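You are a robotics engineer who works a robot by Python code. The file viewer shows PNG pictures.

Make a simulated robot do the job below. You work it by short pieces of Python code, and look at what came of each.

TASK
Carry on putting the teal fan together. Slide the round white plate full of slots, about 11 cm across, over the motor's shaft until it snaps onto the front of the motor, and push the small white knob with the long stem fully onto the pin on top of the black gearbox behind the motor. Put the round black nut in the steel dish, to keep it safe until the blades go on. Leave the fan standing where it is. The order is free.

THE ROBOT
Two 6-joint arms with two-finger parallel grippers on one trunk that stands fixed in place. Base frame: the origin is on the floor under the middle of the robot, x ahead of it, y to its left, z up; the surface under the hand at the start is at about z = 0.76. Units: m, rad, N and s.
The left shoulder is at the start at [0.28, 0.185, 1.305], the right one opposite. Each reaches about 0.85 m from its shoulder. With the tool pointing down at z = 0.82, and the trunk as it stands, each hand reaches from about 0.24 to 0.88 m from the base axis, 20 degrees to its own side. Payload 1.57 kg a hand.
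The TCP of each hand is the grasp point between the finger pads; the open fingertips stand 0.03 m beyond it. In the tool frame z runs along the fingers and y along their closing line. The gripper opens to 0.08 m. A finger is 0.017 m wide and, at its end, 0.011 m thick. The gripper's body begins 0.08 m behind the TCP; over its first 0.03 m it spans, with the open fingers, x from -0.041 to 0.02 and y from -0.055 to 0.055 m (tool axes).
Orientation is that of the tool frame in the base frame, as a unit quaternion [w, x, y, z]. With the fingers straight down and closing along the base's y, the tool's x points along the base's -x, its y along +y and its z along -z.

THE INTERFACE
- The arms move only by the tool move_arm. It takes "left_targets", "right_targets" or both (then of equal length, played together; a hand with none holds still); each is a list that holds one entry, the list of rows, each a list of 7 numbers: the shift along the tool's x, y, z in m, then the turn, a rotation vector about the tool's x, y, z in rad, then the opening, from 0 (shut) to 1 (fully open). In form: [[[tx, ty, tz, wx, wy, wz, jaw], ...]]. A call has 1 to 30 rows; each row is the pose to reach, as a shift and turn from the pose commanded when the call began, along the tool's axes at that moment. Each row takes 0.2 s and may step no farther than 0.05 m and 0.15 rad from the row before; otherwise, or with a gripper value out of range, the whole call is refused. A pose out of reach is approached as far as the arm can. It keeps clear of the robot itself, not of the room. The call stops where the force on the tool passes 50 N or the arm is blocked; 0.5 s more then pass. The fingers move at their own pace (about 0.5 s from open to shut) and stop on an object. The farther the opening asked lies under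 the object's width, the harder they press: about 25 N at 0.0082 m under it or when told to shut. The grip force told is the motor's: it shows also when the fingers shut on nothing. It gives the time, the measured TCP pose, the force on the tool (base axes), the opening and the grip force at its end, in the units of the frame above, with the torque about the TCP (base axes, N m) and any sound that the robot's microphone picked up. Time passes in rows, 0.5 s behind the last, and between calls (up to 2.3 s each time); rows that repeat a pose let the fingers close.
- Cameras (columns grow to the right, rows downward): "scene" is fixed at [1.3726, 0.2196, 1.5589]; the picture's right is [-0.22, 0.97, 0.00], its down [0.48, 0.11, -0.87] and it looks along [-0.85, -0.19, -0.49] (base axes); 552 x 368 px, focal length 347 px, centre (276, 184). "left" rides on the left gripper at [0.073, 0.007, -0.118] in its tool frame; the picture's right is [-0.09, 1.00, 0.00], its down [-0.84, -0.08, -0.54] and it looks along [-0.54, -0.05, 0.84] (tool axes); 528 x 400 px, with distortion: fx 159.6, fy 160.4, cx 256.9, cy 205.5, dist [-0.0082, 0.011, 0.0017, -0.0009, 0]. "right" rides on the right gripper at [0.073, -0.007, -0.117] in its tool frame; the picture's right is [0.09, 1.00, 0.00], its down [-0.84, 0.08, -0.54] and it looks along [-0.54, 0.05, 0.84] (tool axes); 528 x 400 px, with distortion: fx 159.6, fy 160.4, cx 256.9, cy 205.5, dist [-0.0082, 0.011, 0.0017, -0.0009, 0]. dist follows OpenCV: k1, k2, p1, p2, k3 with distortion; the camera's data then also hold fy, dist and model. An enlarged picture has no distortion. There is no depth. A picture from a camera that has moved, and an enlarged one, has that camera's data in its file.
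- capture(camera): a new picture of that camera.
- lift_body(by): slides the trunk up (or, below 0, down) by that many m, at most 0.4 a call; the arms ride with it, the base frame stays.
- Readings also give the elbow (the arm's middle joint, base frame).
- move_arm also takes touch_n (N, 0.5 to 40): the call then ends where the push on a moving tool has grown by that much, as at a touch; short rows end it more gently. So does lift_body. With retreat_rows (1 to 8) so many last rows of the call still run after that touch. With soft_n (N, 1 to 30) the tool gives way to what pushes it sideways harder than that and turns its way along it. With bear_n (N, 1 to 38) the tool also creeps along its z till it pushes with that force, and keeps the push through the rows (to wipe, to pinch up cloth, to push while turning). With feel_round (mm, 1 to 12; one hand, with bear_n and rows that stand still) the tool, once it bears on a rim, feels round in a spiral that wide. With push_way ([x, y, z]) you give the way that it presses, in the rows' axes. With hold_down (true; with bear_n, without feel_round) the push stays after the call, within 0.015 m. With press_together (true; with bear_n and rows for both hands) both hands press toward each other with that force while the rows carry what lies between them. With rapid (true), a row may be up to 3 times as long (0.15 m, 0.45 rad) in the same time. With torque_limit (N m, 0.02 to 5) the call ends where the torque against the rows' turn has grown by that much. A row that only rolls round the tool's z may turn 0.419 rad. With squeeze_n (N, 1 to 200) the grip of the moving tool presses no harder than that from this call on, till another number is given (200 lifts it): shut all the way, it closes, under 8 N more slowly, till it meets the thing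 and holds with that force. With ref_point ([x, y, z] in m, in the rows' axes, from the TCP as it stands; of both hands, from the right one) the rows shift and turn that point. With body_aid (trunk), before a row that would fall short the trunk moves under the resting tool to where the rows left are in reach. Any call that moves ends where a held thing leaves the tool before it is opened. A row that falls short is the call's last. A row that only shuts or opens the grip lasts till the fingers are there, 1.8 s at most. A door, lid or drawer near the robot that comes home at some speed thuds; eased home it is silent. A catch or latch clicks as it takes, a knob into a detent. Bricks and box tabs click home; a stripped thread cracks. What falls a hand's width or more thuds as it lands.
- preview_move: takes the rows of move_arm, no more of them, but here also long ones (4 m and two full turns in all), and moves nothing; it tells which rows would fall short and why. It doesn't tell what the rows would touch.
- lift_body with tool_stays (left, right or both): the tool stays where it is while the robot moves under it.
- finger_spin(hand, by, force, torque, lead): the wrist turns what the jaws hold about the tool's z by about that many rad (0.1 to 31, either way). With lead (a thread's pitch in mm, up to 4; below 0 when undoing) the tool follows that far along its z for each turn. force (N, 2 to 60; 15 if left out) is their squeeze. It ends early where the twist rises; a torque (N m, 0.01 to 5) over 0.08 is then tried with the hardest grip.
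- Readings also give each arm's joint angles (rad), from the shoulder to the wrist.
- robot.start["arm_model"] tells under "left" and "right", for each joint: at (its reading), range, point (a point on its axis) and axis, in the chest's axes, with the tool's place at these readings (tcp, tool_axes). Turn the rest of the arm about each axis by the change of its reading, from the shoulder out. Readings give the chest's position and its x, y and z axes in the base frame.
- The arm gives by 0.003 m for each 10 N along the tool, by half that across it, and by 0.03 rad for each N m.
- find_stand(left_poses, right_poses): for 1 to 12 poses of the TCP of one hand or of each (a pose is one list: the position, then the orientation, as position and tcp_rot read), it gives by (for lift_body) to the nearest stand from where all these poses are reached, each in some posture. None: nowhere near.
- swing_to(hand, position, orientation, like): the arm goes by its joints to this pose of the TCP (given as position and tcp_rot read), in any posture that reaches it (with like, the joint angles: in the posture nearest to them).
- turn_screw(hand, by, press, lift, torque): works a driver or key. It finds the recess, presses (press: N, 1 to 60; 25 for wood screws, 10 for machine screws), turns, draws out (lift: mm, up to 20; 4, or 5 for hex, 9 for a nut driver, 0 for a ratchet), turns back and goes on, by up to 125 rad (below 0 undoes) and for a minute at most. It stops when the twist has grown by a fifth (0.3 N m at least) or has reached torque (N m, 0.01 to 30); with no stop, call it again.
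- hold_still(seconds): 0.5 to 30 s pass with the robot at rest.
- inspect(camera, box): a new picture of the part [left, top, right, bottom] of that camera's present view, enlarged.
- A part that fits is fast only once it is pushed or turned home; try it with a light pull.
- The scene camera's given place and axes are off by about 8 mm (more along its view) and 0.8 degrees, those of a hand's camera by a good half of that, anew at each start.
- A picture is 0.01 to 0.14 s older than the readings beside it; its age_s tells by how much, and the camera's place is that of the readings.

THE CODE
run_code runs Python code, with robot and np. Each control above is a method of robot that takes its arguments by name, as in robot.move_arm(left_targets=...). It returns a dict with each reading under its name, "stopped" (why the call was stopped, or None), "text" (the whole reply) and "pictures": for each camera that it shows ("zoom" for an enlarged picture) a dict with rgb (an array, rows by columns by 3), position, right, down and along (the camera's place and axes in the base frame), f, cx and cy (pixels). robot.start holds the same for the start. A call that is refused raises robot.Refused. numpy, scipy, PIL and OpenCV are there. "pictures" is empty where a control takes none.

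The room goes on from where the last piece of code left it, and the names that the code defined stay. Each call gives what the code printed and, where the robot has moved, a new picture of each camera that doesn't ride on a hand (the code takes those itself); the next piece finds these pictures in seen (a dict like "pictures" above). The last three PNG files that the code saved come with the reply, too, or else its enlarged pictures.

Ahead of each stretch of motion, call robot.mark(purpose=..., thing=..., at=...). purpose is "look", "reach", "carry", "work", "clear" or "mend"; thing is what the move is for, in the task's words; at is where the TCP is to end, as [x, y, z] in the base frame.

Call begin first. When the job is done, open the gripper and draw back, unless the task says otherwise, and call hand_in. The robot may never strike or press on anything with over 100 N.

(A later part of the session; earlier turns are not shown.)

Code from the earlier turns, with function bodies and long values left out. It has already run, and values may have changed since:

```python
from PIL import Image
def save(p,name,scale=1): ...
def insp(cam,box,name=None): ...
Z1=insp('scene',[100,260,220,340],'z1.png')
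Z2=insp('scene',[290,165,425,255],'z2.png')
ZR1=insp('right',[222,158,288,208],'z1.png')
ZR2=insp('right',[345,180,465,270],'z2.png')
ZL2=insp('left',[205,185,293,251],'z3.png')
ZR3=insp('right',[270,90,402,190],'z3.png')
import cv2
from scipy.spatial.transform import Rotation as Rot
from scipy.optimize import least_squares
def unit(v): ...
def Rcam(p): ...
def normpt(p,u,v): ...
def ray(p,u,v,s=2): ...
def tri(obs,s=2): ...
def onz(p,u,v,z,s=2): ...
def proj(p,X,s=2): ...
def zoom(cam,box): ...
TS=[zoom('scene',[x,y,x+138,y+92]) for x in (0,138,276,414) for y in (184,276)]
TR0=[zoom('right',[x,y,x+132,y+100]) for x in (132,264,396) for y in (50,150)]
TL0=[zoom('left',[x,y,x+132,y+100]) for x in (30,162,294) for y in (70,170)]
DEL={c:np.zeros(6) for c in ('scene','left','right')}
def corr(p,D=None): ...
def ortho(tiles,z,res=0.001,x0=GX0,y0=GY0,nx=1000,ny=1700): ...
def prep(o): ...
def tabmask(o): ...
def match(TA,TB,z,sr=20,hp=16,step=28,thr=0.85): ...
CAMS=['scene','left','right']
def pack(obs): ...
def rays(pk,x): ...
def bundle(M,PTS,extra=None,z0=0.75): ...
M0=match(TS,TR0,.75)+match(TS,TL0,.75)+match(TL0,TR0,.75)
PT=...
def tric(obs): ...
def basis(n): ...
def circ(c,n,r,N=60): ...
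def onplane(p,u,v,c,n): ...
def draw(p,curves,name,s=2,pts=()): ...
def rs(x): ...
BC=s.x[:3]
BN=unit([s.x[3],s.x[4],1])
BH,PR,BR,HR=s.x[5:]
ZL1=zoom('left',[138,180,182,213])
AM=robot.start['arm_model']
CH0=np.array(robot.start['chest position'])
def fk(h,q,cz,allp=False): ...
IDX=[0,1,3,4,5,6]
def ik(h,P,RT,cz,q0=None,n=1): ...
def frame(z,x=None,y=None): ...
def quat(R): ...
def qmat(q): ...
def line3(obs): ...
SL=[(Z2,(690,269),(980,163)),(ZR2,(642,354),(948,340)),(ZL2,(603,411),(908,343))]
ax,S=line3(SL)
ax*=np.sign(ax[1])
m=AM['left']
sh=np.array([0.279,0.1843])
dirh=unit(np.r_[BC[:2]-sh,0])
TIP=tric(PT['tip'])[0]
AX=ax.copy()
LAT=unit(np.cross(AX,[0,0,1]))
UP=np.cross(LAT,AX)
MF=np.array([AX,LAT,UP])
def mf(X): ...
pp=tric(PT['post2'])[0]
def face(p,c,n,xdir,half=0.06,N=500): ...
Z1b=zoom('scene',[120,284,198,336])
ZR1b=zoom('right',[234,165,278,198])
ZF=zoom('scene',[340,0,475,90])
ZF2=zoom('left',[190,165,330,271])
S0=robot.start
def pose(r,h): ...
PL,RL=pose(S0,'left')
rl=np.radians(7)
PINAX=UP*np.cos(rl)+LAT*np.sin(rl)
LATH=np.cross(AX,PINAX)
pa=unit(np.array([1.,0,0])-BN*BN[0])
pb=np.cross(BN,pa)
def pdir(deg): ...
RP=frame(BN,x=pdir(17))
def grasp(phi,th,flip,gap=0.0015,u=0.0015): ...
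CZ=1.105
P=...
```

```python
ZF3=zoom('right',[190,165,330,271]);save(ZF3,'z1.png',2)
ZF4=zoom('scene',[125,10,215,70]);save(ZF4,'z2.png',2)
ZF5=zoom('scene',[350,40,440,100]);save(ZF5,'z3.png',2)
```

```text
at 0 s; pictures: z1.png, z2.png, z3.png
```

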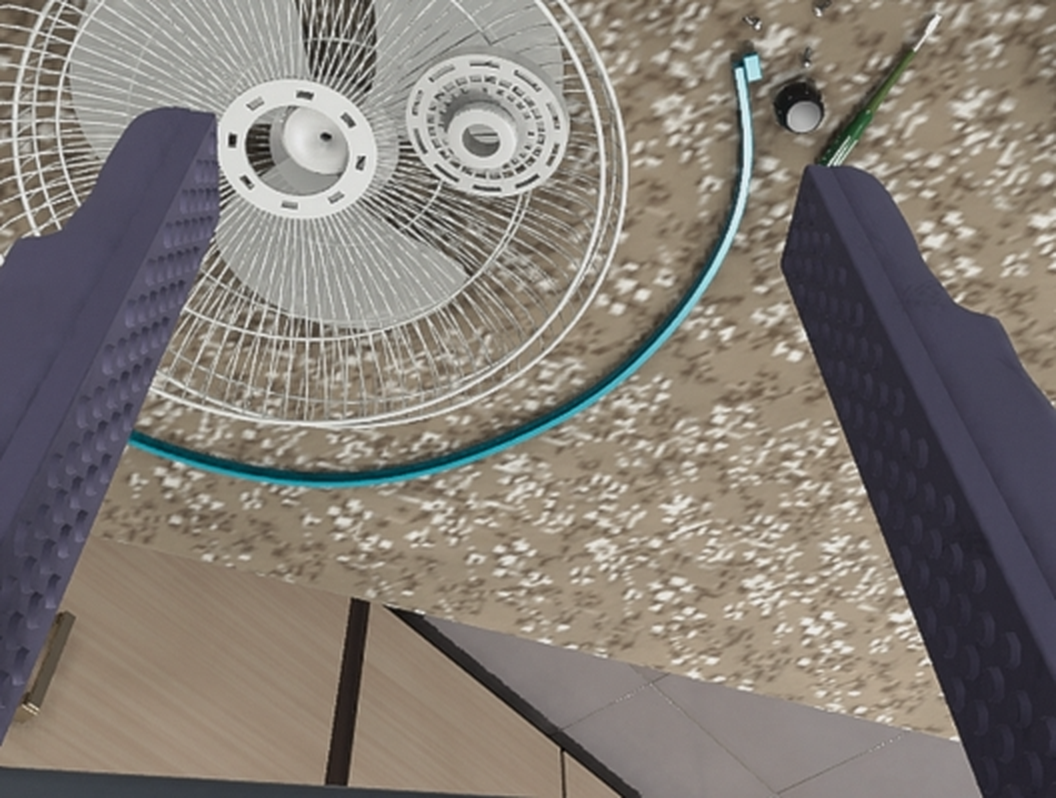

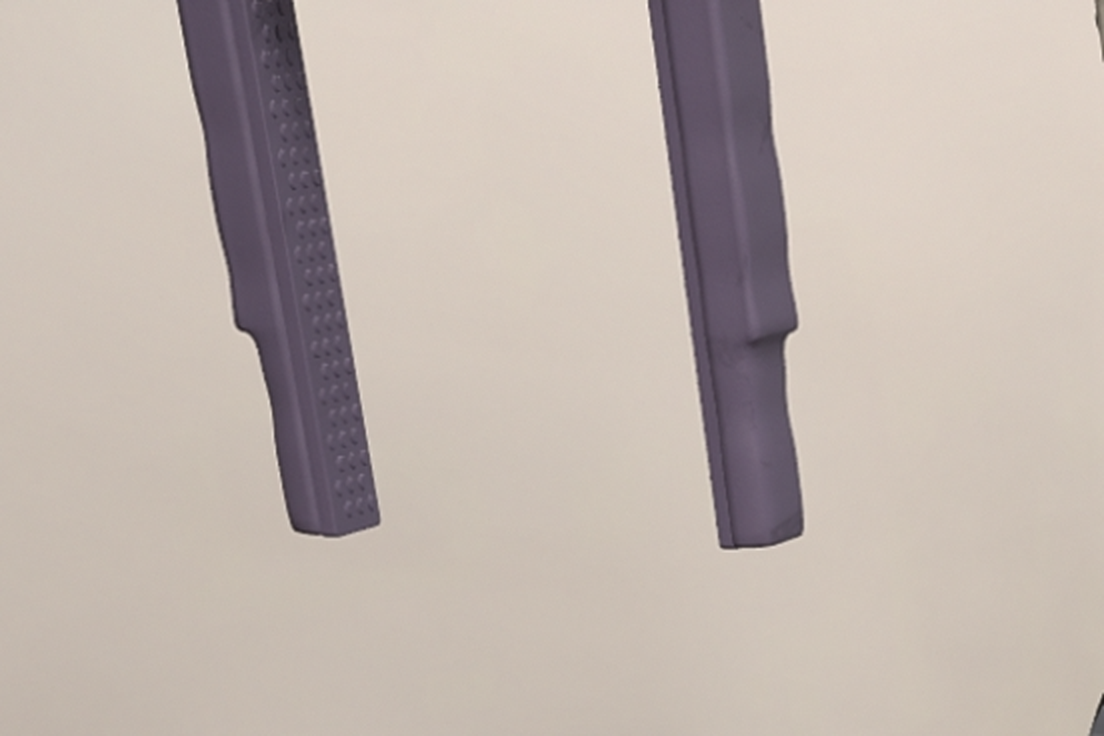

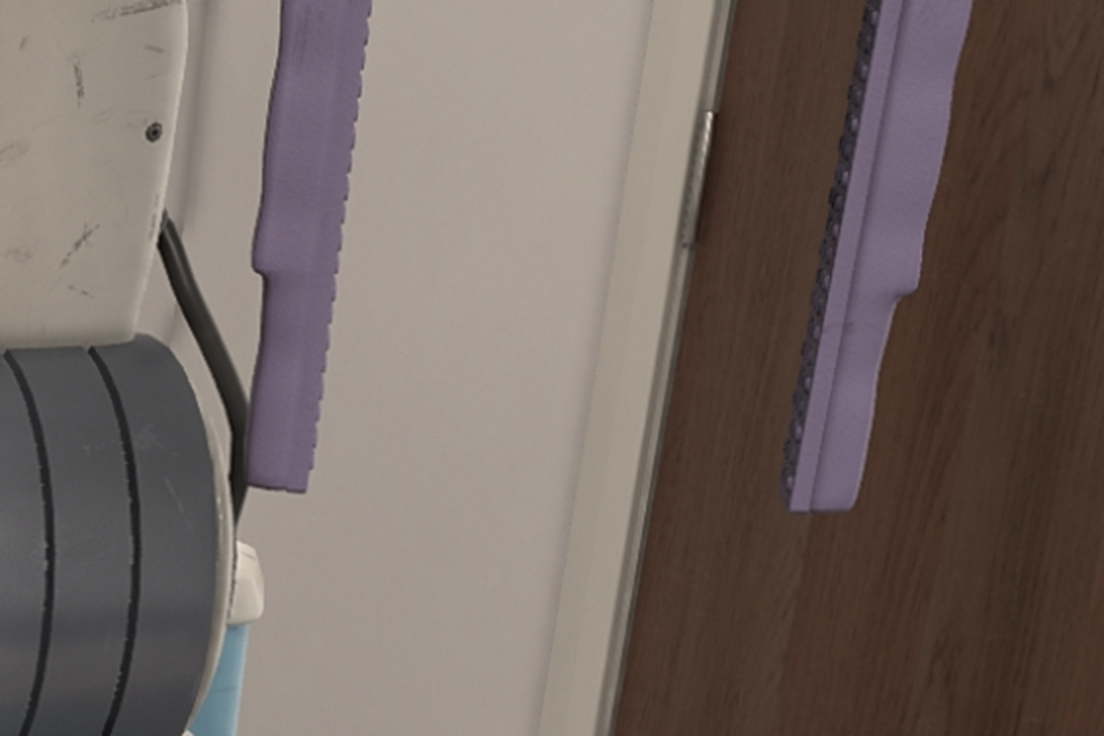

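```python
PR_,RR_=pose(S0,'right')
FO=[(ZF2,218,161,PL,RL,1,-1),(ZF2,240,253,PL,RL,-1,-1),(ZF2,793,115,PL,RL,1,1),(ZF2,788,215,PL,RL,-1,1),
(ZF3,216,113,PR_,RR_,1,-1),(ZF3,220,213,PR_,RR_,-1,-1),(ZF3,806,166,PR_,RR_,1,1),(ZF3,782,262,PR_,RR_,-1,1),
(ZF4,337,537,PR_,RR_,-1,-1),(ZF4,381,525,PR_,RR_,1,-1),(ZF4,721,549,PR_,RR_,-1,1),(ZF5,306,493,PL,RL,-1,-1),(ZF5,790,513,PL,RL,-1,1)]
FG=np.array([0,0.008,0.04,0.03])
def bundle(M,PTS,z0=0.76,wt=0.0005,verbose=True):
    global FG
    pa=pack([m[0] for m in M]); pb=pack([m[1] for m in M]); pp=[pack(o) for o in PTS]; pf=pack([f[:3] for f in FO])
    fs=np.array([0.001 if f[0]['cam']=='scene' else 0.0003 for f in FO])
    sig=np.r_[[.005,.005,.009],[.009]*3,[.003]*3,[.005]*3,[.003]*3,[.005]*3]
    def res(x,parts=False):
        z=x[18]; x0,w,g,zt=x[19:23]
        o,d=rays(pa,x); A=o+d*((z-o[:,2])/d[:,2])[:,None]
        o,d=rays(pb,x); B=o+d*((z-o[:,2])/d[:,2])[:,None]
        r1=(A-B)[:,:2]; r2=[]
        for k in pp:
            o,d=rays(k,x); Ms=np.eye(3)-d[:,:,None]*d[:,None,:]
            X=np.linalg.solve(Ms.sum(0),np.einsum('nij,nj->i',Ms,o)); r2.append(np.einsum('nij,nj->ni',Ms,X-o).ravel())
        r2=np.concatenate(r2)
        o,d=rays(pf,x); X=np.array([f[3]+f[4]@[x0+f[5]*w,f[6]*g,zt] for f in FO])-o; r3=X-d*(X*d).sum(1)[:,None]
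        if parts: return r1,r2,r3
        a=r1.ravel()/wt; a=np.sign(a)*np.sqrt(np.log1p(a*a))
        return np.r_[a,r2/0.0005,(r3/fs[:,None]).ravel(),x[:18]/sig,(x[19:23]-[0,.008,.04,.03])/[.003,.001,.0007,.002]]
    s=least_squares(res,np.r_[np.concatenate([DEL[c] for c in CAMS]),z0,FG],x_scale=0.005)
    r1,r2,r3=res(s.x,True); sd=np.sqrt(np.diag(np.linalg.inv(s.jac.T@s.jac))); FG=s.x[19:23]
    print('n',len(M),'med',np.median(np.linalg.norm(r1,axis=1)),'pts rms',np.sqrt((r2**2).mean()),'z',s.x[18],sd[18],'finger',FG,sd[19:])
    for i,c in enumerate(CAMS): DEL[c]=s.x[6*i:6*i+6]; print(c,DEL[c],sd[6*i:6*i+6])
    if verbose: print((r3*1000).round(1))
    return s.x[18]
ZT=bundle(M0,list(PT.values()))
for k,o in PT.items(): print(k,*tric(o))
```

```text
n 934 med 0.00019525319406437242 pts rms 0.00025454624482300825 z 0.7572929494381995 0.001447450457322776 finger [-0.0035  0.0078  0.0407  0.0325] [0.0017 0.0001 0.0001 0.0014]
scene [-0.0007 -0.0037  0.0089  0.0064 -0.0081  0.0061] [0.0006 0.0015 0.0017 0.0003 0.0005 0.0003]
left [-0.0011  0.0002 -0.0044 -0.0063 -0.0014 -0.0089] [0.0002 0.0016 0.0015 0.0002 0.0004 0.0004]
right [-0.0023  0.0007 -0.0012  0.0025  0.0036 -0.0022] [0.0002 0.0016 0.0015 0.0002 0.0004 0.0004]
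[[-0.2 -0.3 -0. ]
 [ 0.1 -0.2  0.1]
 [ 0.1  0.3  0.1]
 [-0.1  0.3  0. ]
 [ 0.1  0.3 -0. ]
 [ 0.1  0.2  0. ]
 [-0.1 -0.3 -0.1]
 [-0.1 -0.3 -0.2]
 [-0.   0.2 -0.5]
 [ 0.2 -0.2 -0.4]
 [ 0.2 -0.2 -0.4]
 [-0.3  0.1  1.2]
 [-0.3 -0.4  1.2]]
tip [0.7123 0.3368 1.2141] [0.0008 0.0007 0.001 ]
pin [0.7987 0.1558 1.1947] [0.0003 0.0003 0.0004]
knob [0.5481 0.0633 0.7878] [0.0002 0.0002]
nut [0.8161 0.0058 0.7791] [0.0005 0.0005]
boss [ 0.8237 -0.2243  0.8505] [0.0001 0.0001]
xpin [0.7387 0.2963 1.1992] [0.0002 0.0004 0.0004]
post2 [0.7493 0.2631 1.2211] [0.0003 0.0004 0.0001]
post1 [0.7707 0.2833 1.1881] [0.0003 0.0003]
at 0 s; pictures: none, as the robot has not moved
```

```python
def fitplate():
    global BC,BN,BH,pa,pb,RP
    s=least_squares(rs,[0.822,-0.222,0.853,0,-0.2,0.015,0.055,0.022,0.012],x_scale=0.01)
    BC=s.x[:3]; BN=unit([s.x[3],s.x[4],1]); BH=s.x[5]
    pa=unit(np.array([1.,0,0])-BN*BN[0]); pb=np.cross(BN,pa); RP=frame(BN,x=pdir(17)); print(s.x)
fitplate()
ST=dict(S0)
def upd(r,show=True):
    for k,v in r.items():
        if k!='pictures': ST[k]=v
    if show: print(r['text'])
    return r
def cur(h): return pose(ST,h)
def cz(): return ST['chest position'][2]
def torows(h,poses,ref=None):
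    P0,R0=ref or cur(h)
    return [[float(v) for v in np.r_[R0.T@(P-P0),Rot.from_matrix(R0.T@R).as_rotvec(),j]] for P,R,j in poses]
def ease(n,a=0.2):
    t=(np.arange(n)+0.5)/n; v=np.minimum(1,np.minimum(t/a,(1-t)/a)+0.1); return np.cumsum(v)/v.sum()
def steps(h,poses):
    P0,R0=cur(h); out=[]
    for P,R,j in poses:
        out.append((np.linalg.norm(P-P0),Rot.from_matrix(R0.T@R).magnitude())); P0,R0=P,R
    return np.max(out,0)
def jpath(h,qs,n,j0,j1=None):
    from scipy.interpolate import CubicSpline
    qs=np.array(qs); d=np.r_[0,np.cumsum(np.linalg.norm(np.diff(qs,axis=0),axis=1))]; cs=CubicSpline(d/d[-1],qs,bc_type='natural')
    P0,R0=cur(h); Pm,Rm=fk(h,qs[0],cz()); dP=P0-Pm; dR=Rot.from_matrix(R0@Rm.T).as_rotvec(); out=[]
    for s in ease(n):
        P,R=fk(h,cs(s),cz()); out.append((P+dP*(1-s),Rot.from_rotvec(dR*(1-s)).as_matrix()@R,j0 if j1 is None else j0+(j1-j0)*s))
    return out,[cs(s) for s in ease(n)]
def spheres(h,q,c):
    P,R,pt=fk(h,q,c,True); S=[]
    for a,b,r in ((pt[1],pt[3],.05),(pt[3],pt[4],.055),(pt[4],pt[5],.045),(pt[5],P-0.11*R[:,2],.045)):
        for t in np.linspace(0,1,7): S.append(np.r_[a+(b-a)*t,r])
    for y in(-.046,.046):
        for z in np.linspace(-.09,.022,8): S.append(np.r_[P+R@[0,y,z],.011])
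    for v,r in (([.073,0,-.135],.03),([-.01,.03,-.11],.033),([-.01,-.03,-.11],.033)): S.append(np.r_[P+R@v,r])
    return np.array(S)
def clear(A,B): return (np.linalg.norm(A[:,None,:3]-B[None,:,:3],axis=2)-A[:,None,3]-B[None,:,3]).min()
FAN=np.array([np.r_[TIP+AX*t,r] for t,r in [(0,.005),(-.02,.005),(-.04,.005),(-.06,.005),(-.1,.045),(-.125,.05),(-.15,.045),(-.195,.037),(-.225,.006)]]+[np.r_[TIP-0.205*AX-0.055*UP,.025]]+[[0.75,0.25,z,.045] for z in np.linspace(.8,1.09,10)])
robot.mark(purpose='reach',thing='round white plate full of slots',at=[float(v) for v in grasp(156,35,1)[0]])
upd(robot.lift_body(by=-0.2))
PG,RG=grasp(156,35,1)
Ppre=PG+0.045*BN-0.035*RG[:,2]
e,qpre=ik('left',Ppre,RG,cz(),[-0.7,1.1,0,0.9,-0.3,0.7,-2.6]); print(e,qpre)
q0=np.array(ST['left_joint angles'])
path,qs=jpath('left',[q0,qpre],26,1.0,0.85)
SR=spheres('right',ST['right_joint angles'],cz())
for (P,R,j),q in zip(path,qs): S=spheres('left',q,cz()); print(P,round(clear(S,SR),3),round(clear(S,FAN),3))
print(steps('left',path))
print(robot.preview_move(left_targets=[torows('left',path+[((PG+Ppre)/2,RG,.85),(PG,RG,.85)])])['text'])
```

```text
[ 0.8237 -0.2237  0.8508  0.1445 -0.1556  0.0152  0.0555  0.0229  0.0131]
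clock: 3.1
left_position: [0.5496, 0.2923, 1.2171]
left_tcp_rot: [0.0, 0.0, 1.0, 0.0]
left_wrist_force: [-0.6, -1.2, 0.6]
left_wrist_torque: [0.02, 0.01, -0.03]
left_width: 0.0799
left_grip_force: 0.1
left_joint angles: [0.377, -0.119, 0.0, 1.789, 0.0, 1.471, -0.377]
left_elbow: [0.2785, 0.1831, 1.4345]
right_position: [0.5621, -0.2341, 1.2607]
right_tcp_rot: [-0.001, 0.001, 1.0, 0.0]
right_wrist_force: [0.5, 0.2, -0.3]
right_wrist_torque: [-0.02, 0.0, -0.01]
right_width: 0.0801
right_grip_force: 0.2
right_joint angles: [0.169, -0.115, 0.0, 1.637, 0.0, 1.62, -0.169]
right_elbow: [0.2764, -0.1838, 1.4332]
trunk travel left (down, up): [-0.7, 0.29]
chest position: [0.2803, 0.0006, 1.1047]
chest axes: [[1.0, 0.0, -0.0001], [0.0, 1.0, 0.0], [0.0001, 0.0, 1.0]]
5.937645466800088e-10 [-0.7254  1.0599  0.      0.9279 -0.2795  0.7931 -2.6895]
[0.5544 0.2917 1.2163] 0.259 0.143
[0.5639 0.2901 1.2146] 0.262 0.131
[0.5783 0.2872 1.2117] 0.265 0.112
[0.5974 0.2821 1.2075] 0.269 0.089
[0.6212 0.2738 1.2016] 0.27 0.061
[0.6455 0.2629 1.1946] 0.27 0.038
[0.6693 0.2497 1.1867] 0.27 0.005
[0.6924 0.2341 1.178 ] 0.27 -0.029
[0.7146 0.2163 1.1684] 0.27 -0.047
[0.7355 0.1963 1.1581] 0.27 -0.048
[0.755  0.1741 1.1469] 0.269 -0.03
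[0.7729 0.15   1.135 ] 0.268 -0.015
[0.789  0.1241 1.1223] 0.253 0.008
[0.8031 0.0965 1.1089] 0.235 0.016
[0.815  0.0673 1.0949] 0.216 0.03
[0.8246 0.0368 1.0801] 0.198 0.048
[0.8318 0.0052 1.0647] 0.179 0.076
[ 0.8364 -0.0273  1.0487] 0.161 0.107
[ 0.8383 -0.0605  1.0322] 0.144 0.136
[ 0.8374 -0.0942  1.0151] 0.123 0.167
[ 0.8338 -0.128   0.9976] 0.101 0.195
[ 0.8276 -0.1606  0.9802] 0.079 0.212
[ 0.8207 -0.1865  0.966 ] 0.063 0.221
[ 0.8145 -0.2058  0.9552] 0.051 0.23
[ 0.8097 -0.2185  0.9479] 0.044 0.235
[ 0.8072 -0.2249  0.9442] 0.041 0.239
[0.0383 0.1664]
left hand would fall short: row 22, 23, 24, 25, 26, 27, 28 (row 22: the arm is stretched; short by 0.029 m and 4.747 rad; another posture of the arm reaches the last pose; with body_aid the robot looks for a place from which the rows are in reach)
at 3 s; pictures: scene
```

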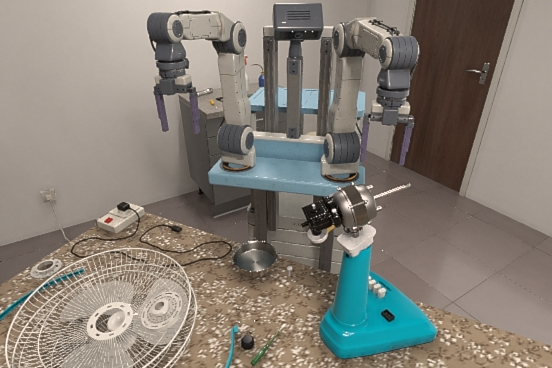

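```python
def torows(h,poses,ref=None):
    P0,R0=ref or cur(h); out=[]; prev=np.zeros(3)
    for P,R,j in poses:
        w=Rot.from_matrix(R0.T@R).as_rotvec(); n=np.linalg.norm(w)
        if n>1e-6:
            w2=w*(1-2*np.pi/n)
            if np.linalg.norm(w2-prev)<np.linalg.norm(w-prev): w=w2
        prev=w; out.append([float(v) for v in np.r_[R0.T@(P-P0),w,np.clip(j,0,1)]])
    return out
qv=np.array([-0.33,0.22,0,1.55,-0.12,1.25,-1.35])
path,qs=jpath('left',[q0,qv,qpre],30,1.0,0.85)
for (P,R,j),q in zip(path,qs): S=spheres('left',q,cz()); print(P,round(clear(S,SR),3),round(clear(S,FAN),3))
print(steps('left',path))
e,qg=ik('left',PG,RG,cz(),qpre); print(qg,clear(spheres('left',qg,cz()),SR))
print(robot.preview_move(left_targets=[torows('left',path[2:]+[((PG+Ppre)/2,RG,.85),(PG,RG,.85)])])['text'])
```

```text
[0.5528 0.2897 1.2167] 0.259 0.145
[0.5589 0.2846 1.2158] 0.26 0.136
[0.5678 0.2766 1.2145] 0.261 0.124
[0.5792 0.2653 1.2127] 0.263 0.109
[0.5929 0.25   1.2103] 0.264 0.091
[0.6082 0.2306 1.2072] 0.264 0.063
[0.6226 0.2098 1.2038] 0.263 0.041
[0.636  0.1878 1.2   ] 0.262 0.028
[0.6486 0.165  1.1958] 0.259 0.02
[0.6603 0.1414 1.1911] 0.255 0.025
[0.6714 0.1174 1.1857] 0.238 0.033
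[0.682  0.0932 1.1796] 0.215 0.044
[0.6923 0.0691 1.1727] 0.194 0.064
[0.7024 0.0452 1.1647] 0.174 0.09
[0.7125 0.0217 1.1557] 0.155 0.111
[ 0.7225 -0.0014  1.1455] 0.138 0.114
[ 0.7324 -0.0241  1.1342] 0.124 0.122
[ 0.7421 -0.0463  1.1216] 0.11 0.135
[ 0.7515 -0.068   1.1078] 0.099 0.151
[ 0.7606 -0.089   1.0928] 0.09 0.17
[ 0.7693 -0.1094  1.0766] 0.084 0.19
[ 0.7775 -0.129   1.0592] 0.079 0.203
[ 0.785  -0.1479  1.0407] 0.069 0.217
[ 0.7918 -0.1661  1.0211] 0.061 0.232
[ 0.7976 -0.1834  1.0006] 0.054 0.24
[ 0.8017 -0.1976  0.9825] 0.047 0.238
[ 0.8043 -0.2086  0.9676] 0.043 0.238
[ 0.8059 -0.2167  0.9562] 0.042 0.238
[ 0.8068 -0.2221  0.9483] 0.042 0.238
[ 0.8072 -0.2249  0.9442] 0.041 0.239
[0.0275 0.1692]
[-0.7122  1.2011  0.      0.9023 -0.3103  0.6791 -2.6563] 0.05695106003215751
every row is in reach
at 3 s; pictures: scene
```

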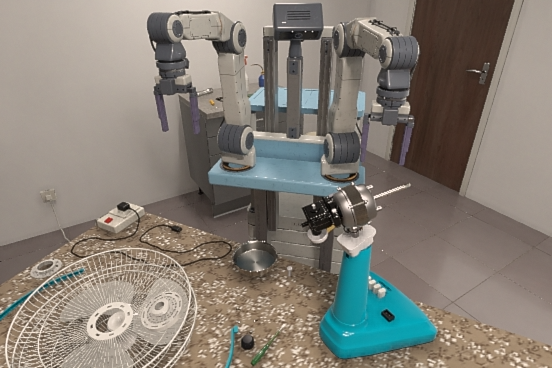

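```python
VID=[0]
def tiles(h,xs=(0,176,352),ys=(0,133),w=176,hh=133):
    VID[0]+=1; T=[zoom(h,[x,y,x+w,y+hh]) for x in xs for y in ys]
    return T
TL1=tiles('left'); TR1=tiles('right')
def resample(dense,vl=0.04,va=0.14,a=0.18,nmin=2,n=None):
    d=[0]
    for (P0,R0,_),(P1,R1,_) in zip(dense[:-1],dense[1:]): d.append(d[-1]+1e-9+max(np.linalg.norm(P1-P0)/vl,Rot.from_matrix(R0.T@R1).magnitude()/va))
    d=np.array(d)
    if n is None:
        n=nmin
        while np.diff(np.r_[0,ease(n,a)]).max()*d[-1]>1: n+=1
    out=[];ks=[]
    for s in ease(n,a)*d[-1]:
        k=min(np.searchsorted(d,s)-1,len(d)-2); t=min(1,(s-d[k])/(d[k+1]-d[k])); (P0,R0,j0),(P1,R1,j1)=dense[k],dense[k+1]
        out.append((P0+(P1-P0)*t,R0@Rot.from_rotvec(Rot.from_matrix(R0.T@R1).as_rotvec()*t).as_matrix(),j0+(j1-j0)*t)); ks.append(k)
    return out
def check(h,path,extra=None,other=None):
    q=np.array(ST[h+'_joint angles']); o='right' if h=='left' else 'left'; SO=spheres(o,other if other is not None else ST[o+'_joint angles'],cz()); out=[]
    for P,R,j in path:
        e,q2=ik(h,P,R,cz(),q); S=spheres(h,q2,cz())
        if extra is not None: S=np.vstack([S,np.c_[P+extra[:,:3]@R.T,extra[:,3]]])
        out.append([e,np.abs(q2-q).max(),clear(S,SO),clear(S,FAN),(S[:,2]-S[:,3]).min()]); q=q2
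    out=np.array(out); print(len(path),'rows; ikerr',out[:,0].max().round(4),'dq',out[:,1].max().round(3),'other',out[:,2].min().round(3),'fan',out[:,3].min().round(3),'zmin',out[:,4].min().round(3),'steps',steps(h,path),'qend',q.round(2))
    return out
qv=np.array([-0.38,0.10,0,1.68,-0.12,1.28,-1.3])
dense,_=jpath('left',[q0,qv,qpre],120,1.0,0.85)
path=resample(dense,a=0.12,n=30)
o=check('left',path)
if steps('left',path)[1]<0.149 and o[:,3].min()>0.04:
    upd(robot.move_arm(left_targets=[torows('left',path)]))
    print(Ppre,quat(RG))
    p=robot.capture(camera='left')['pictures']['left']; save(p,'z1.png',2)
```

```text
30 rows; ikerr 0.0 dq 0.11 other 0.038 fan 0.055 zmin 0.909 steps [0.0355 0.1321] qend [-0.73  1.06  0.    0.93 -0.28  0.79 -2.69]
clock: 9.6
left_position: [0.8074, -0.2264, 0.9433]
left_tcp_rot: [0.002, 0.954, -0.21, 0.213]
left_wrist_force: [-0.6, -0.1, 0.3]
left_wrist_torque: [0.01, 0.0, -0.03]
left_width: 0.0681
left_grip_force: 0.0
left_joint angles: [-0.728, 1.063, 0.0, 0.929, -0.286, 0.791, -2.681]
left_elbow: [0.5071, -0.0182, 1.2345]
right_position: [0.5628, -0.2331, 1.2606]
right_tcp_rot: [-0.001, 0.001, 1.0, 0.0]
right_wrist_force: [0.6, -0.7, 0.6]
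right_wrist_torque: [-0.01, -0.01, -0.03]
right_width: 0.0801
right_grip_force: 0.1
right_joint angles: [0.169, -0.115, 0.0, 1.639, 0.0, 1.618, -0.169]
right_elbow: [0.2764, -0.1838, 1.4332]
left joints allow a turn about the tool's z of: [0.175, -5.585]
trunk travel left (down, up): [-0.7, 0.29]
chest position: [0.2803, 0.0005, 1.1047]
chest axes: [[1.0, 0.0, -0.0001], [0.0, 1.0, 0.0001], [0.0001, -0.0001, 1.0]]
[ 0.8072 -0.2249  0.9442] [0.0028510258442747366, 0.9544284896637816, -0.21030747408115705, 0.2117283545379585]
at 10 s; pictures: scene, z1.png
```

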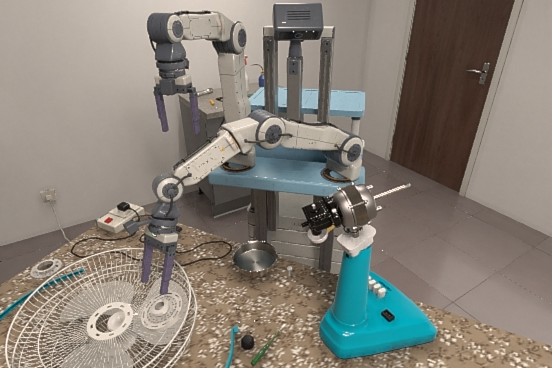

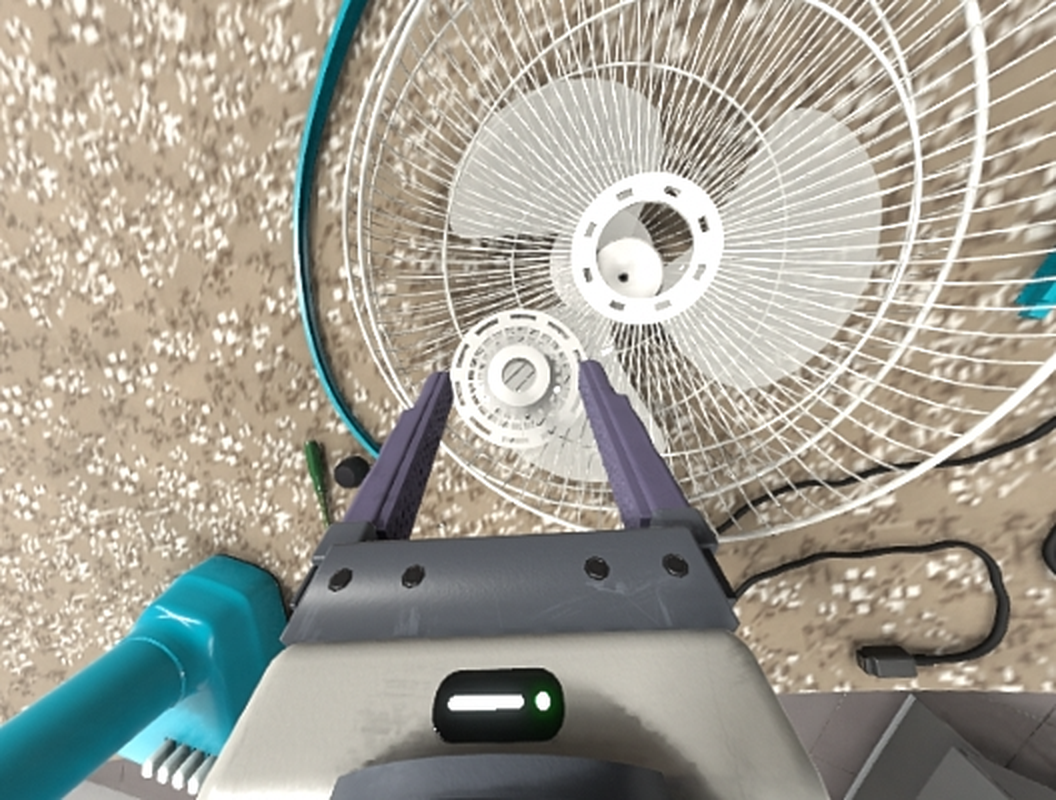

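```python
TL2=tiles('left',ys=(0,133,266))
ZL3=zoom('left',[205,145,315,228]); 
cv=[circ(BC,BN,BR),circ(BC,BN,HR),circ(BC-BH*BN,BN,PR)]
def fcorners(h):
    P,R=cur(h); g=ST[h+'_width']/2+FG[2]-0.04
    return [P+R@[FG[0]+a*FG[1],b*g,FG[3]] for a in(1,-1) for b in(1,-1)]
draw(ZL3,cv,'z1.png',pts=fcorners('left'))
Z6=zoom('scene',[120,258,198,310]); draw(Z6,cv,'z2.png',pts=fcorners('left'))
```

```text
at 10 s; pictures: z1.png, z2.png
```

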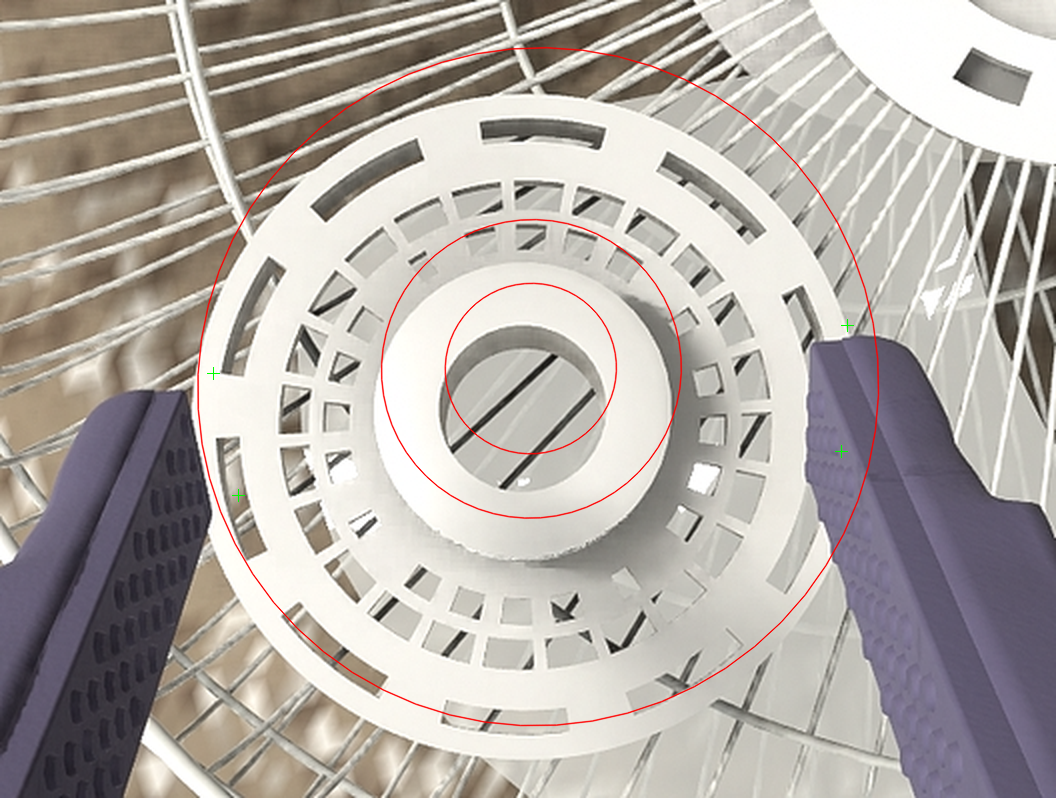

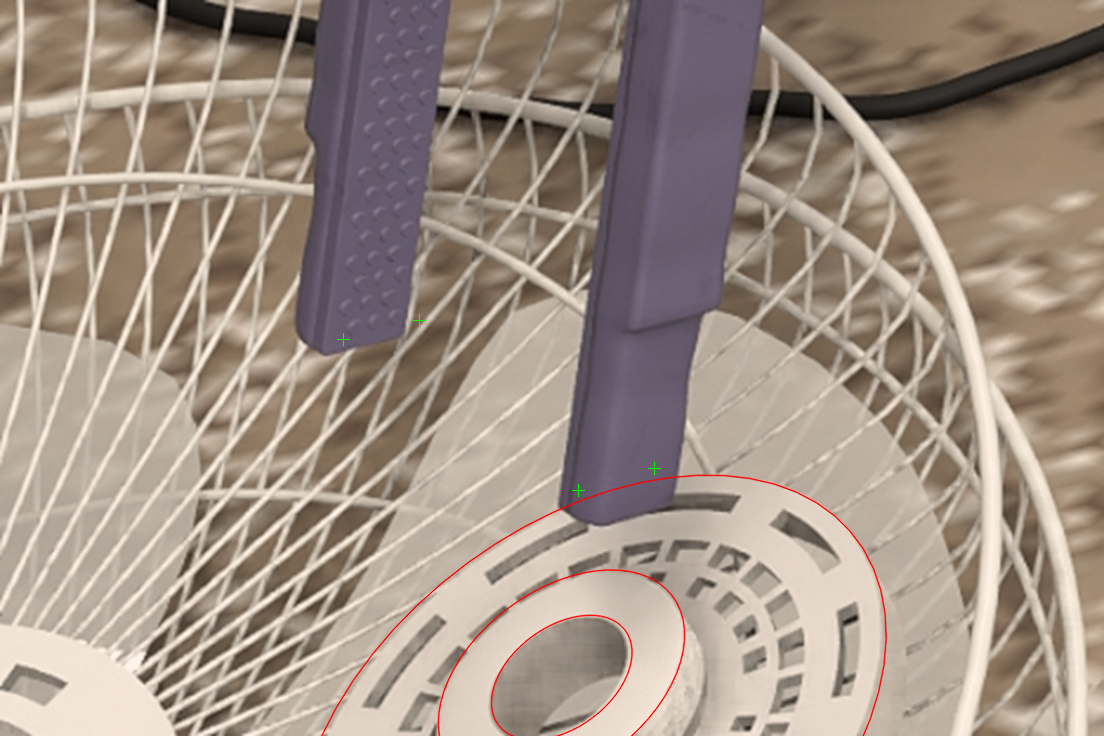

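```python
def rel(p,P,R): return R.T@(np.array(p['position'])-P),Rot.from_matrix(R.T@Rcam(p)).as_rotvec()
CH0=np.array([0.28,0,1.305])
print('L0',rel(TL0[0],PL,RL),rel(TL0[0],*fk('left',S0['left_joint angles'],1.305)))
print('L1',rel(TL1[0],np.array([0.5496,0.2923,1.2171]),RL),rel(TL1[0],*fk('left',q0,1.105)))
print('L2',rel(ZL3,*cur('left')),rel(ZL3,*fk('left',ST['left_joint angles'],1.105)))
print('R0',rel(TR0[0],PR_,RR_),rel(TR0[0],*fk('right',S0['right_joint angles'],1.305)))
print('R1',rel(TR1[0],np.array([0.5621,-0.2341,1.2607]),RR_),rel(TR1[0],*fk('right',[0.169,-0.115,0.0,1.637,0.0,1.62,-0.169],1.105)))
r=robot.capture(camera='right'); print(r.keys()); print(r['text'])
print('R2',rel(r['pictures']['right'],*cur('right')),rel(r['pictures']['right'],*fk('right',ST['right_joint angles'],1.105)))
print(ST['left_tcp_rot'],ST['left_joint angles'])
print([ (p['position'],p['cx'],p['cy'],p['f']) for p in TL2[:3]],ZL3['position'],ZL3['cx'],ZL3['cy'],ZL3['f'],ZF2['cx'],ZF2['cy'],ZF2['f'])
```

```text
L0 (array([ 0.074 ,  0.0084, -0.1176]), array([-0.4323, -0.4752,  1.6135])) (array([ 0.0734,  0.0079, -0.1178]), array([-0.4316, -0.4749,  1.6136]))
L1 (array([ 0.0721,  0.0076, -0.1169]), array([-0.4339, -0.4757,  1.6129])) (array([ 0.0718,  0.0083, -0.117 ]), array([-0.4333, -0.4754,  1.613 ]))
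L2 (array([ 0.0724,  0.0048, -0.1176]), array([-0.4334, -0.4767,  1.6128])) (array([ 0.0732,  0.0062, -0.1184]), array([-0.4322, -0.4745,  1.614 ]))
R0 (array([ 0.0745, -0.0061, -0.1184]), array([-0.4636, -0.4243,  1.4345])) (array([ 0.0735, -0.0062, -0.117 ]), array([-0.4619, -0.4235,  1.4367]))
R1 (array([ 0.0738, -0.0071, -0.1183]), array([-0.4635, -0.4252,  1.4327])) (array([ 0.0741, -0.0078, -0.1188]), array([-0.4618, -0.4244,  1.4349]))
dict_keys(['stopped', 'text', 'taken', 'pictures'])
taken
R2 (array([ 0.0742, -0.0085, -0.118 ]), array([-0.4654, -0.4238,  1.4317])) (array([ 0.0739, -0.0082, -0.119 ]), array([-0.4637, -0.4229,  1.4339]))
[0.002, 0.954, -0.21, 0.213] [-0.728, 1.063, 0.0, 0.929, -0.286, 0.791, -2.681]
[(array([ 0.8172, -0.2488,  1.0793]), 753.2, 609.0, 483.1), (array([ 0.8172, -0.2488,  1.0793]), 755.7, 218.2, 481.0), (array([ 0.8172, -0.2488,  1.0793]), 754.6, -172.1, 484.6)] [ 0.8172 -0.2488  1.0793] 248.8 290.9 764.2 251.8 153.2 600.7
at 10 s; pictures: none, as the robot has not moved
```

```python
TC={'left':(np.array([0.073,0.007,-0.1176]),Rot.from_rotvec([-0.4328,-0.4754,1.6133]).as_matrix()),'right':(np.array([0.0734,-0.007,-0.1174]),Rot.from_rotvec([-0.4633,-0.4240,1.4340]).as_matrix())}
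VIEWS=[]
def addview(h,pics,P,R,q,c):
    p=pics[0]; Rc=Rcam(p)@TC[h][1].T; Pf,Rf=fk(h,q,c)
    Rm=Rot.from_matrix([R,Rc,Rf]).mean().as_matrix(); Pc=np.array(p['position'])-Rm@TC[h][0]
    VIEWS.append(dict(h=h,P=(P+Pc+Pf)/3,R=Rm,d=np.zeros(6)))
    for p in pics: p['view']=len(VIEWS)-1
    return len(VIEWS)-1
vL0=addview('left',TL0+[ZL1,ZL2,ZF2],PL,RL,S0['left_joint angles'],1.305)
vR0=addview('right',TR0+[ZR1,ZR2,ZR3,ZR1b,ZF3],PR_,RR_,S0['right_joint angles'],1.305)
vL1=addview('left',TL1,np.array([0.5496,0.2923,1.2171]),RL,q0,1.105)
vR1=addview('right',TR1,np.array([0.5625,-0.2336,1.2607]),RR_,[0.169,-0.115,0.0,1.638,0.0,1.619,-0.169],1.105)
vL2=addview('left',TL2+[ZL3],*cur('left'),ST['left_joint angles'],1.105)
def vpose(i,d=None):
    V=VIEWS[i]; d=V['d'] if d is None else d
    return V['P']+d[:3],Rot.from_rotvec(d[3:]).as_matrix()@V['R']
SCP,SCR=np.array(P0_scene['position']),Rcam(P0_scene)
def campose(cam,view,dl,dv=None):
    if cam=='scene': o,R=SCP,SCR
    else:
        P,Rt=vpose(view,dv); o,R=P+Rt@TC[cam][0],Rt@TC[cam][1]
    return o+R@dl[:3],R@Rot.from_rotvec(dl[3:]).as_matrix()
def corr(p):
    o,R=campose(p['cam'],p.get('view'),DEL[p['cam']]); q=dict(p); q['position']=o; q['right'],q['down'],q['along']=R.T; return q
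# finger corner observations: picture,u,v,view,width,sx,sy
FO=[(f[0],f[1],f[2],vL0 if f[3] is PL else vR0,0.08,f[5],f[6]) for f in FO]
FO+=[(ZL3,188,390,vL2,.068,1,-1),(ZL3,213,513,vL2,.068,-1,-1),(ZL3,811,341,vL2,.068,1,1),(ZL3,806,470,vL2,.068,-1,1),(Z6,328,355,vL2,.068,1,1),(Z6,405,334,vL2,.068,-1,1),(Z6,560,505,vL2,.068,1,-1)]
def pack(obs):
    return (np.array([0 if o[0]['cam']=='scene' else o[0]['view']+1 for o in obs]),np.array([unit(normpt(o[0],o[1]/2,o[2]/2)) for o in obs]))
def bundle(M,PTS,wt=0.0006,verbose=False):
    global FG,ZT
    nv=len(VIEWS); pa=pack([m[0] for m in M]); pb=pack([m[1] for m in M]); pp=[pack(o) for o in PTS]; pf=pack([f[:3] for f in FO])
    sig=np.r_[[.005,.005,.009],[.009]*3,[.003]*3,[.005]*3,[.003]*3,[.005]*3]
    def res(x,parts=False):
        z=x[18]; x0,w,g,zt=x[19:23]; dv=x[23:].reshape(nv,6)
        cp=[campose('scene',None,x[:6])]+[campose(V['h'],i,x[6*CAMS.index(V['h']):][:6],dv[i]) for i,V in enumerate(VIEWS)]
        O=np.array([c[0] for c in cp]); RR=np.array([c[1] for c in cp]); vp=[vpose(i,dv[i]) for i in range(nv)]
        rays=lambda k:(O[k[0]],np.einsum('nij,nj->ni',RR[k[0]],k[1]))
        o,d=rays(pa); A=o+d*((z-o[:,2])/d[:,2])[:,None]
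        o,d=rays(pb); B=o+d*((z-o[:,2])/d[:,2])[:,None]
        r1=(A-B)[:,:2]; r2=[]
        for k in pp:
            o,d=rays(k); Ms=np.eye(3)-d[:,:,None]*d[:,None,:]
            X=np.linalg.solve(Ms.sum(0),np.einsum('nij,nj->i',Ms,o)); r2.append(np.einsum('nij,nj->ni',Ms,X-o).ravel())
        r2=np.concatenate(r2)
        o,d=rays(pf); X=np.array([vp[f[3]][0]+vp[f[3]][1]@[x0+f[5]*w,f[6]*(g-.04+f[4]/2),zt] for f in FO])-o; r3=X-d*(X*d).sum(1)[:,None]
        if parts: return r1,r2,r3
        a=r1.ravel()/wt; a=np.sign(a)*np.sqrt(np.log1p(a*a))
        return np.r_[a,r2/0.0004,r3.ravel()/0.0003,x[:18]/sig,(x[19:23]-[0,.008,.04,.03])/[.003,.001,.0007,.002],(dv/np.r_[[.0006]*3,[.0015]*3]).ravel()]
    s=least_squares(res,np.r_[np.concatenate([DEL[c] for c in CAMS]),ZT,FG,np.concatenate([V['d'] for V in VIEWS])],x_scale=0.005,max_nfev=25)
    r1,r2,r3=res(s.x,True); sd=np.sqrt(np.diag(np.linalg.inv(s.jac.T@s.jac))); FG=s.x[19:23]; ZT=s.x[18]
    print('n',len(M),'med',np.median(np.linalg.norm(r1,axis=1)).round(5),'pts rms',np.sqrt((r2**2).mean()).round(5),'fing max',np.abs(r3).max().round(5),'z',ZT.round(4),sd[18].round(4),'finger',FG,sd[19:23])
    for i,c in enumerate(CAMS): DEL[c]=s.x[6*i:6*i+6]; print(c,DEL[c],sd[6*i:6*i+6])
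    for i,V in enumerate(VIEWS): V['d']=s.x[23+6*i:29+6*i]; print(i,V['h'],(V['d']*1000).round(1))
M1=match(TL1,TL0,ZT,step=40);M2=match(TR1,TR0,ZT,step=40);M3=match(TL2,TR0,ZT);M4=match(TL2,TS,ZT)
print(len(M1),len(M2),len(M3),len(M4))
PT['boss']=[(Z1,547,422),(ZR1,510,403),(ZL3,523,408),(ZL1,508,385)]
MM=M0[::2]+M1+M2+M3+M4
bundle(MM,list(PT.values()))
for k,o in PT.items(): print(k,*tric(o))
```

```text
305 331 215 58
n 1376 med 0.00019 pts rms 0.00024 fing max 0.0004 z 0.7561 0.0015 finger [-0.001   0.0079  0.0408  0.0335] [0.0005 0.0001 0.0001 0.0014]
scene [ 0.0008 -0.0042  0.0105  0.0065 -0.0084  0.0056] [0.0009 0.0014 0.0009 0.0003 0.0009 0.0005]
left [-0.0001 -0.0034 -0.0068 -0.0059 -0.0015 -0.0087] [0.0002 0.0006 0.0013 0.0009 0.0009 0.0011]
right [-0.001  -0.0022 -0.0027  0.0027  0.0032 -0.0016] [0.0002 0.0006 0.0014 0.0011 0.0011 0.0012]
0 left [ 0.3  0.2 -0.5 -0.2 -0.1  0.6]
1 right [ 0.  -0.2  0.1  0.1  0.1  0.3]
2 left [-0.2 -0.3  0.3 -0.1 -0.1  0.4]
3 right [-0.2  0.5 -0.2  0.4  0.1 -0.2]
4 left [ 0.1 -0.2  0.3  0.8  0.2 -0.7]
tip [0.7092 0.3378 1.2134] [0.0007 0.0007 0.001 ]
pin [0.7959 0.1567 1.1939] [0.0003 0.0003 0.0004]
knob [0.5452 0.0639 0.7866] [0.0002 0.0002]
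nut [0.8135 0.0065 0.7779] [0.0005 0.0005]
boss [ 0.8215 -0.2237  0.8493] [0.0002 0.0003 0.0003 0.0001]
xpin [0.7358 0.2973 1.1984] [0.0002 0.0004 0.0004]
post2 [0.7464 0.2641 1.2204] [0.0003 0.0003 0.0001]
post1 [0.7678 0.2843 1.1873] [0.0002 0.0002]
at 10 s; pictures: none, as the robot has not moved
```

```python
fitplate(); BC=(BC+tric(PT['boss'])[0])/2
def grasp(phi,th,flip,gap=0.0015,u=0.0015):
    d=pdir(phi); t=np.radians(th); z=-(BN*np.cos(t)+d*np.sin(t)); R=frame(z,x=-d if flip else d)
    side=unit(d-z*(d@z)); corner=BC-(BH-gap)*BN+u*d
    return corner-FG[1]*side-FG[3]*z-FG[0]*R[:,0],R
def spline(keys,N=100):
    from scipy.interpolate import CubicSpline
    from scipy.spatial.transform import RotationSpline
    Ps=np.array([k[0] for k in keys]); Rs=Rot.from_matrix([k[1] for k in keys])
    d=np.r_[0,np.cumsum(np.hypot(np.linalg.norm(np.diff(Ps,axis=0),axis=1),0.15*(Rs[:-1].inv()*Rs[1:]).magnitude())+1e-9)]; d/=d[-1]
    cs=CubicSpline(d,Ps,bc_type='natural'); t=np.linspace(0,1,N); rr=RotationSpline(d,Rs)(t).as_matrix()
    return [(cs(s),r,float(np.interp(s,d,[k[2] for k in keys]))) for s,r in zip(t,rr)]
def look(h,boxes):
    pics=[zoom(h,b) for b in boxes]; v=addview(h,pics,*cur(h),ST[h+'_joint angles'],CZ); return v,pics
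PG,RG=grasp(156,35,1,gap=0.002)
ref=vpose(vL2)
path=resample(spline([(*ref,.85),(PG,RG,.85)]),vl=0.014,a=0.35)
check('left',path)
upd(robot.move_arm(left_targets=[torows('left',path,ref)]))
print(PG)
vL3,(ZL4,)=look('left',[[185,140,335,253]])
def fcorners(v,wd):
    P,R=vpose(v); g=wd/2+FG[2]-0.04
    return [P+R@[FG[0]+a*FG[1],b*g,FG[3]] for a in(1,-1) for b in(1,-1)]
cv=[circ(BC,BN,BR),circ(BC,BN,HR),circ(BC-BH*BN,BN,PR)]
draw(ZL4,cv,'z1.png',pts=fcorners(vL3,.068))
Z7=zoom('scene',[120,280,198,332]); draw(Z7,cv,'z2.png',pts=fcorners(vL3,.068))
```

```text
[ 0.8213 -0.2232  0.8497  0.1446 -0.1557  0.0152  0.0555  0.023   0.0131]
8 rows; ikerr 0.0 dq 0.023 other 0.039 fan 0.227 zmin 0.836 steps [0.0125 0.0018] qend [-0.72  1.18  0.    0.93 -0.32  0.67 -2.65]
clock: 11.5
left_position: [0.8115, -0.2223, 0.8719]
left_tcp_rot: [0.003, 0.954, -0.21, 0.213]
left_wrist_force: [0.0, 0.6, -0.1]
left_wrist_torque: [0.0, 0.01, 0.0]
left_width: 0.0681
left_grip_force: 0.2
left_joint angles: [-0.721, 1.185, 0.0, 0.929, -0.325, 0.672, -2.635]
left_elbow: [0.5183, -0.0271, 1.1958]
right_position: [0.5629, -0.2331, 1.2605]
right_tcp_rot: [-0.001, 0.001, 1.0, 0.0]
right_wrist_force: [0.2, -0.3, 0.4]
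right_wrist_torque: [0.04, 0.02, 0.0]
right_width: 0.0801
right_grip_force: 0.0
right_joint angles: [0.169, -0.115, 0.0, 1.639, 0.0, 1.618, -0.169]
right_elbow: [0.2764, -0.1838, 1.4332]
left joints allow a turn about the tool's z of: [0.349, -5.585]
trunk travel left (down, up): [-0.7, 0.29]
chest position: [0.2803, 0.0005, 1.1047]
chest axes: [[1.0, 0.0, -0.0001], [0.0, 1.0, 0.0001], [0.0001, -0.0001, 1.0]]
[ 0.812  -0.2213  0.871 ]
at 12 s; pictures: scene, z1.png, z2.png
```

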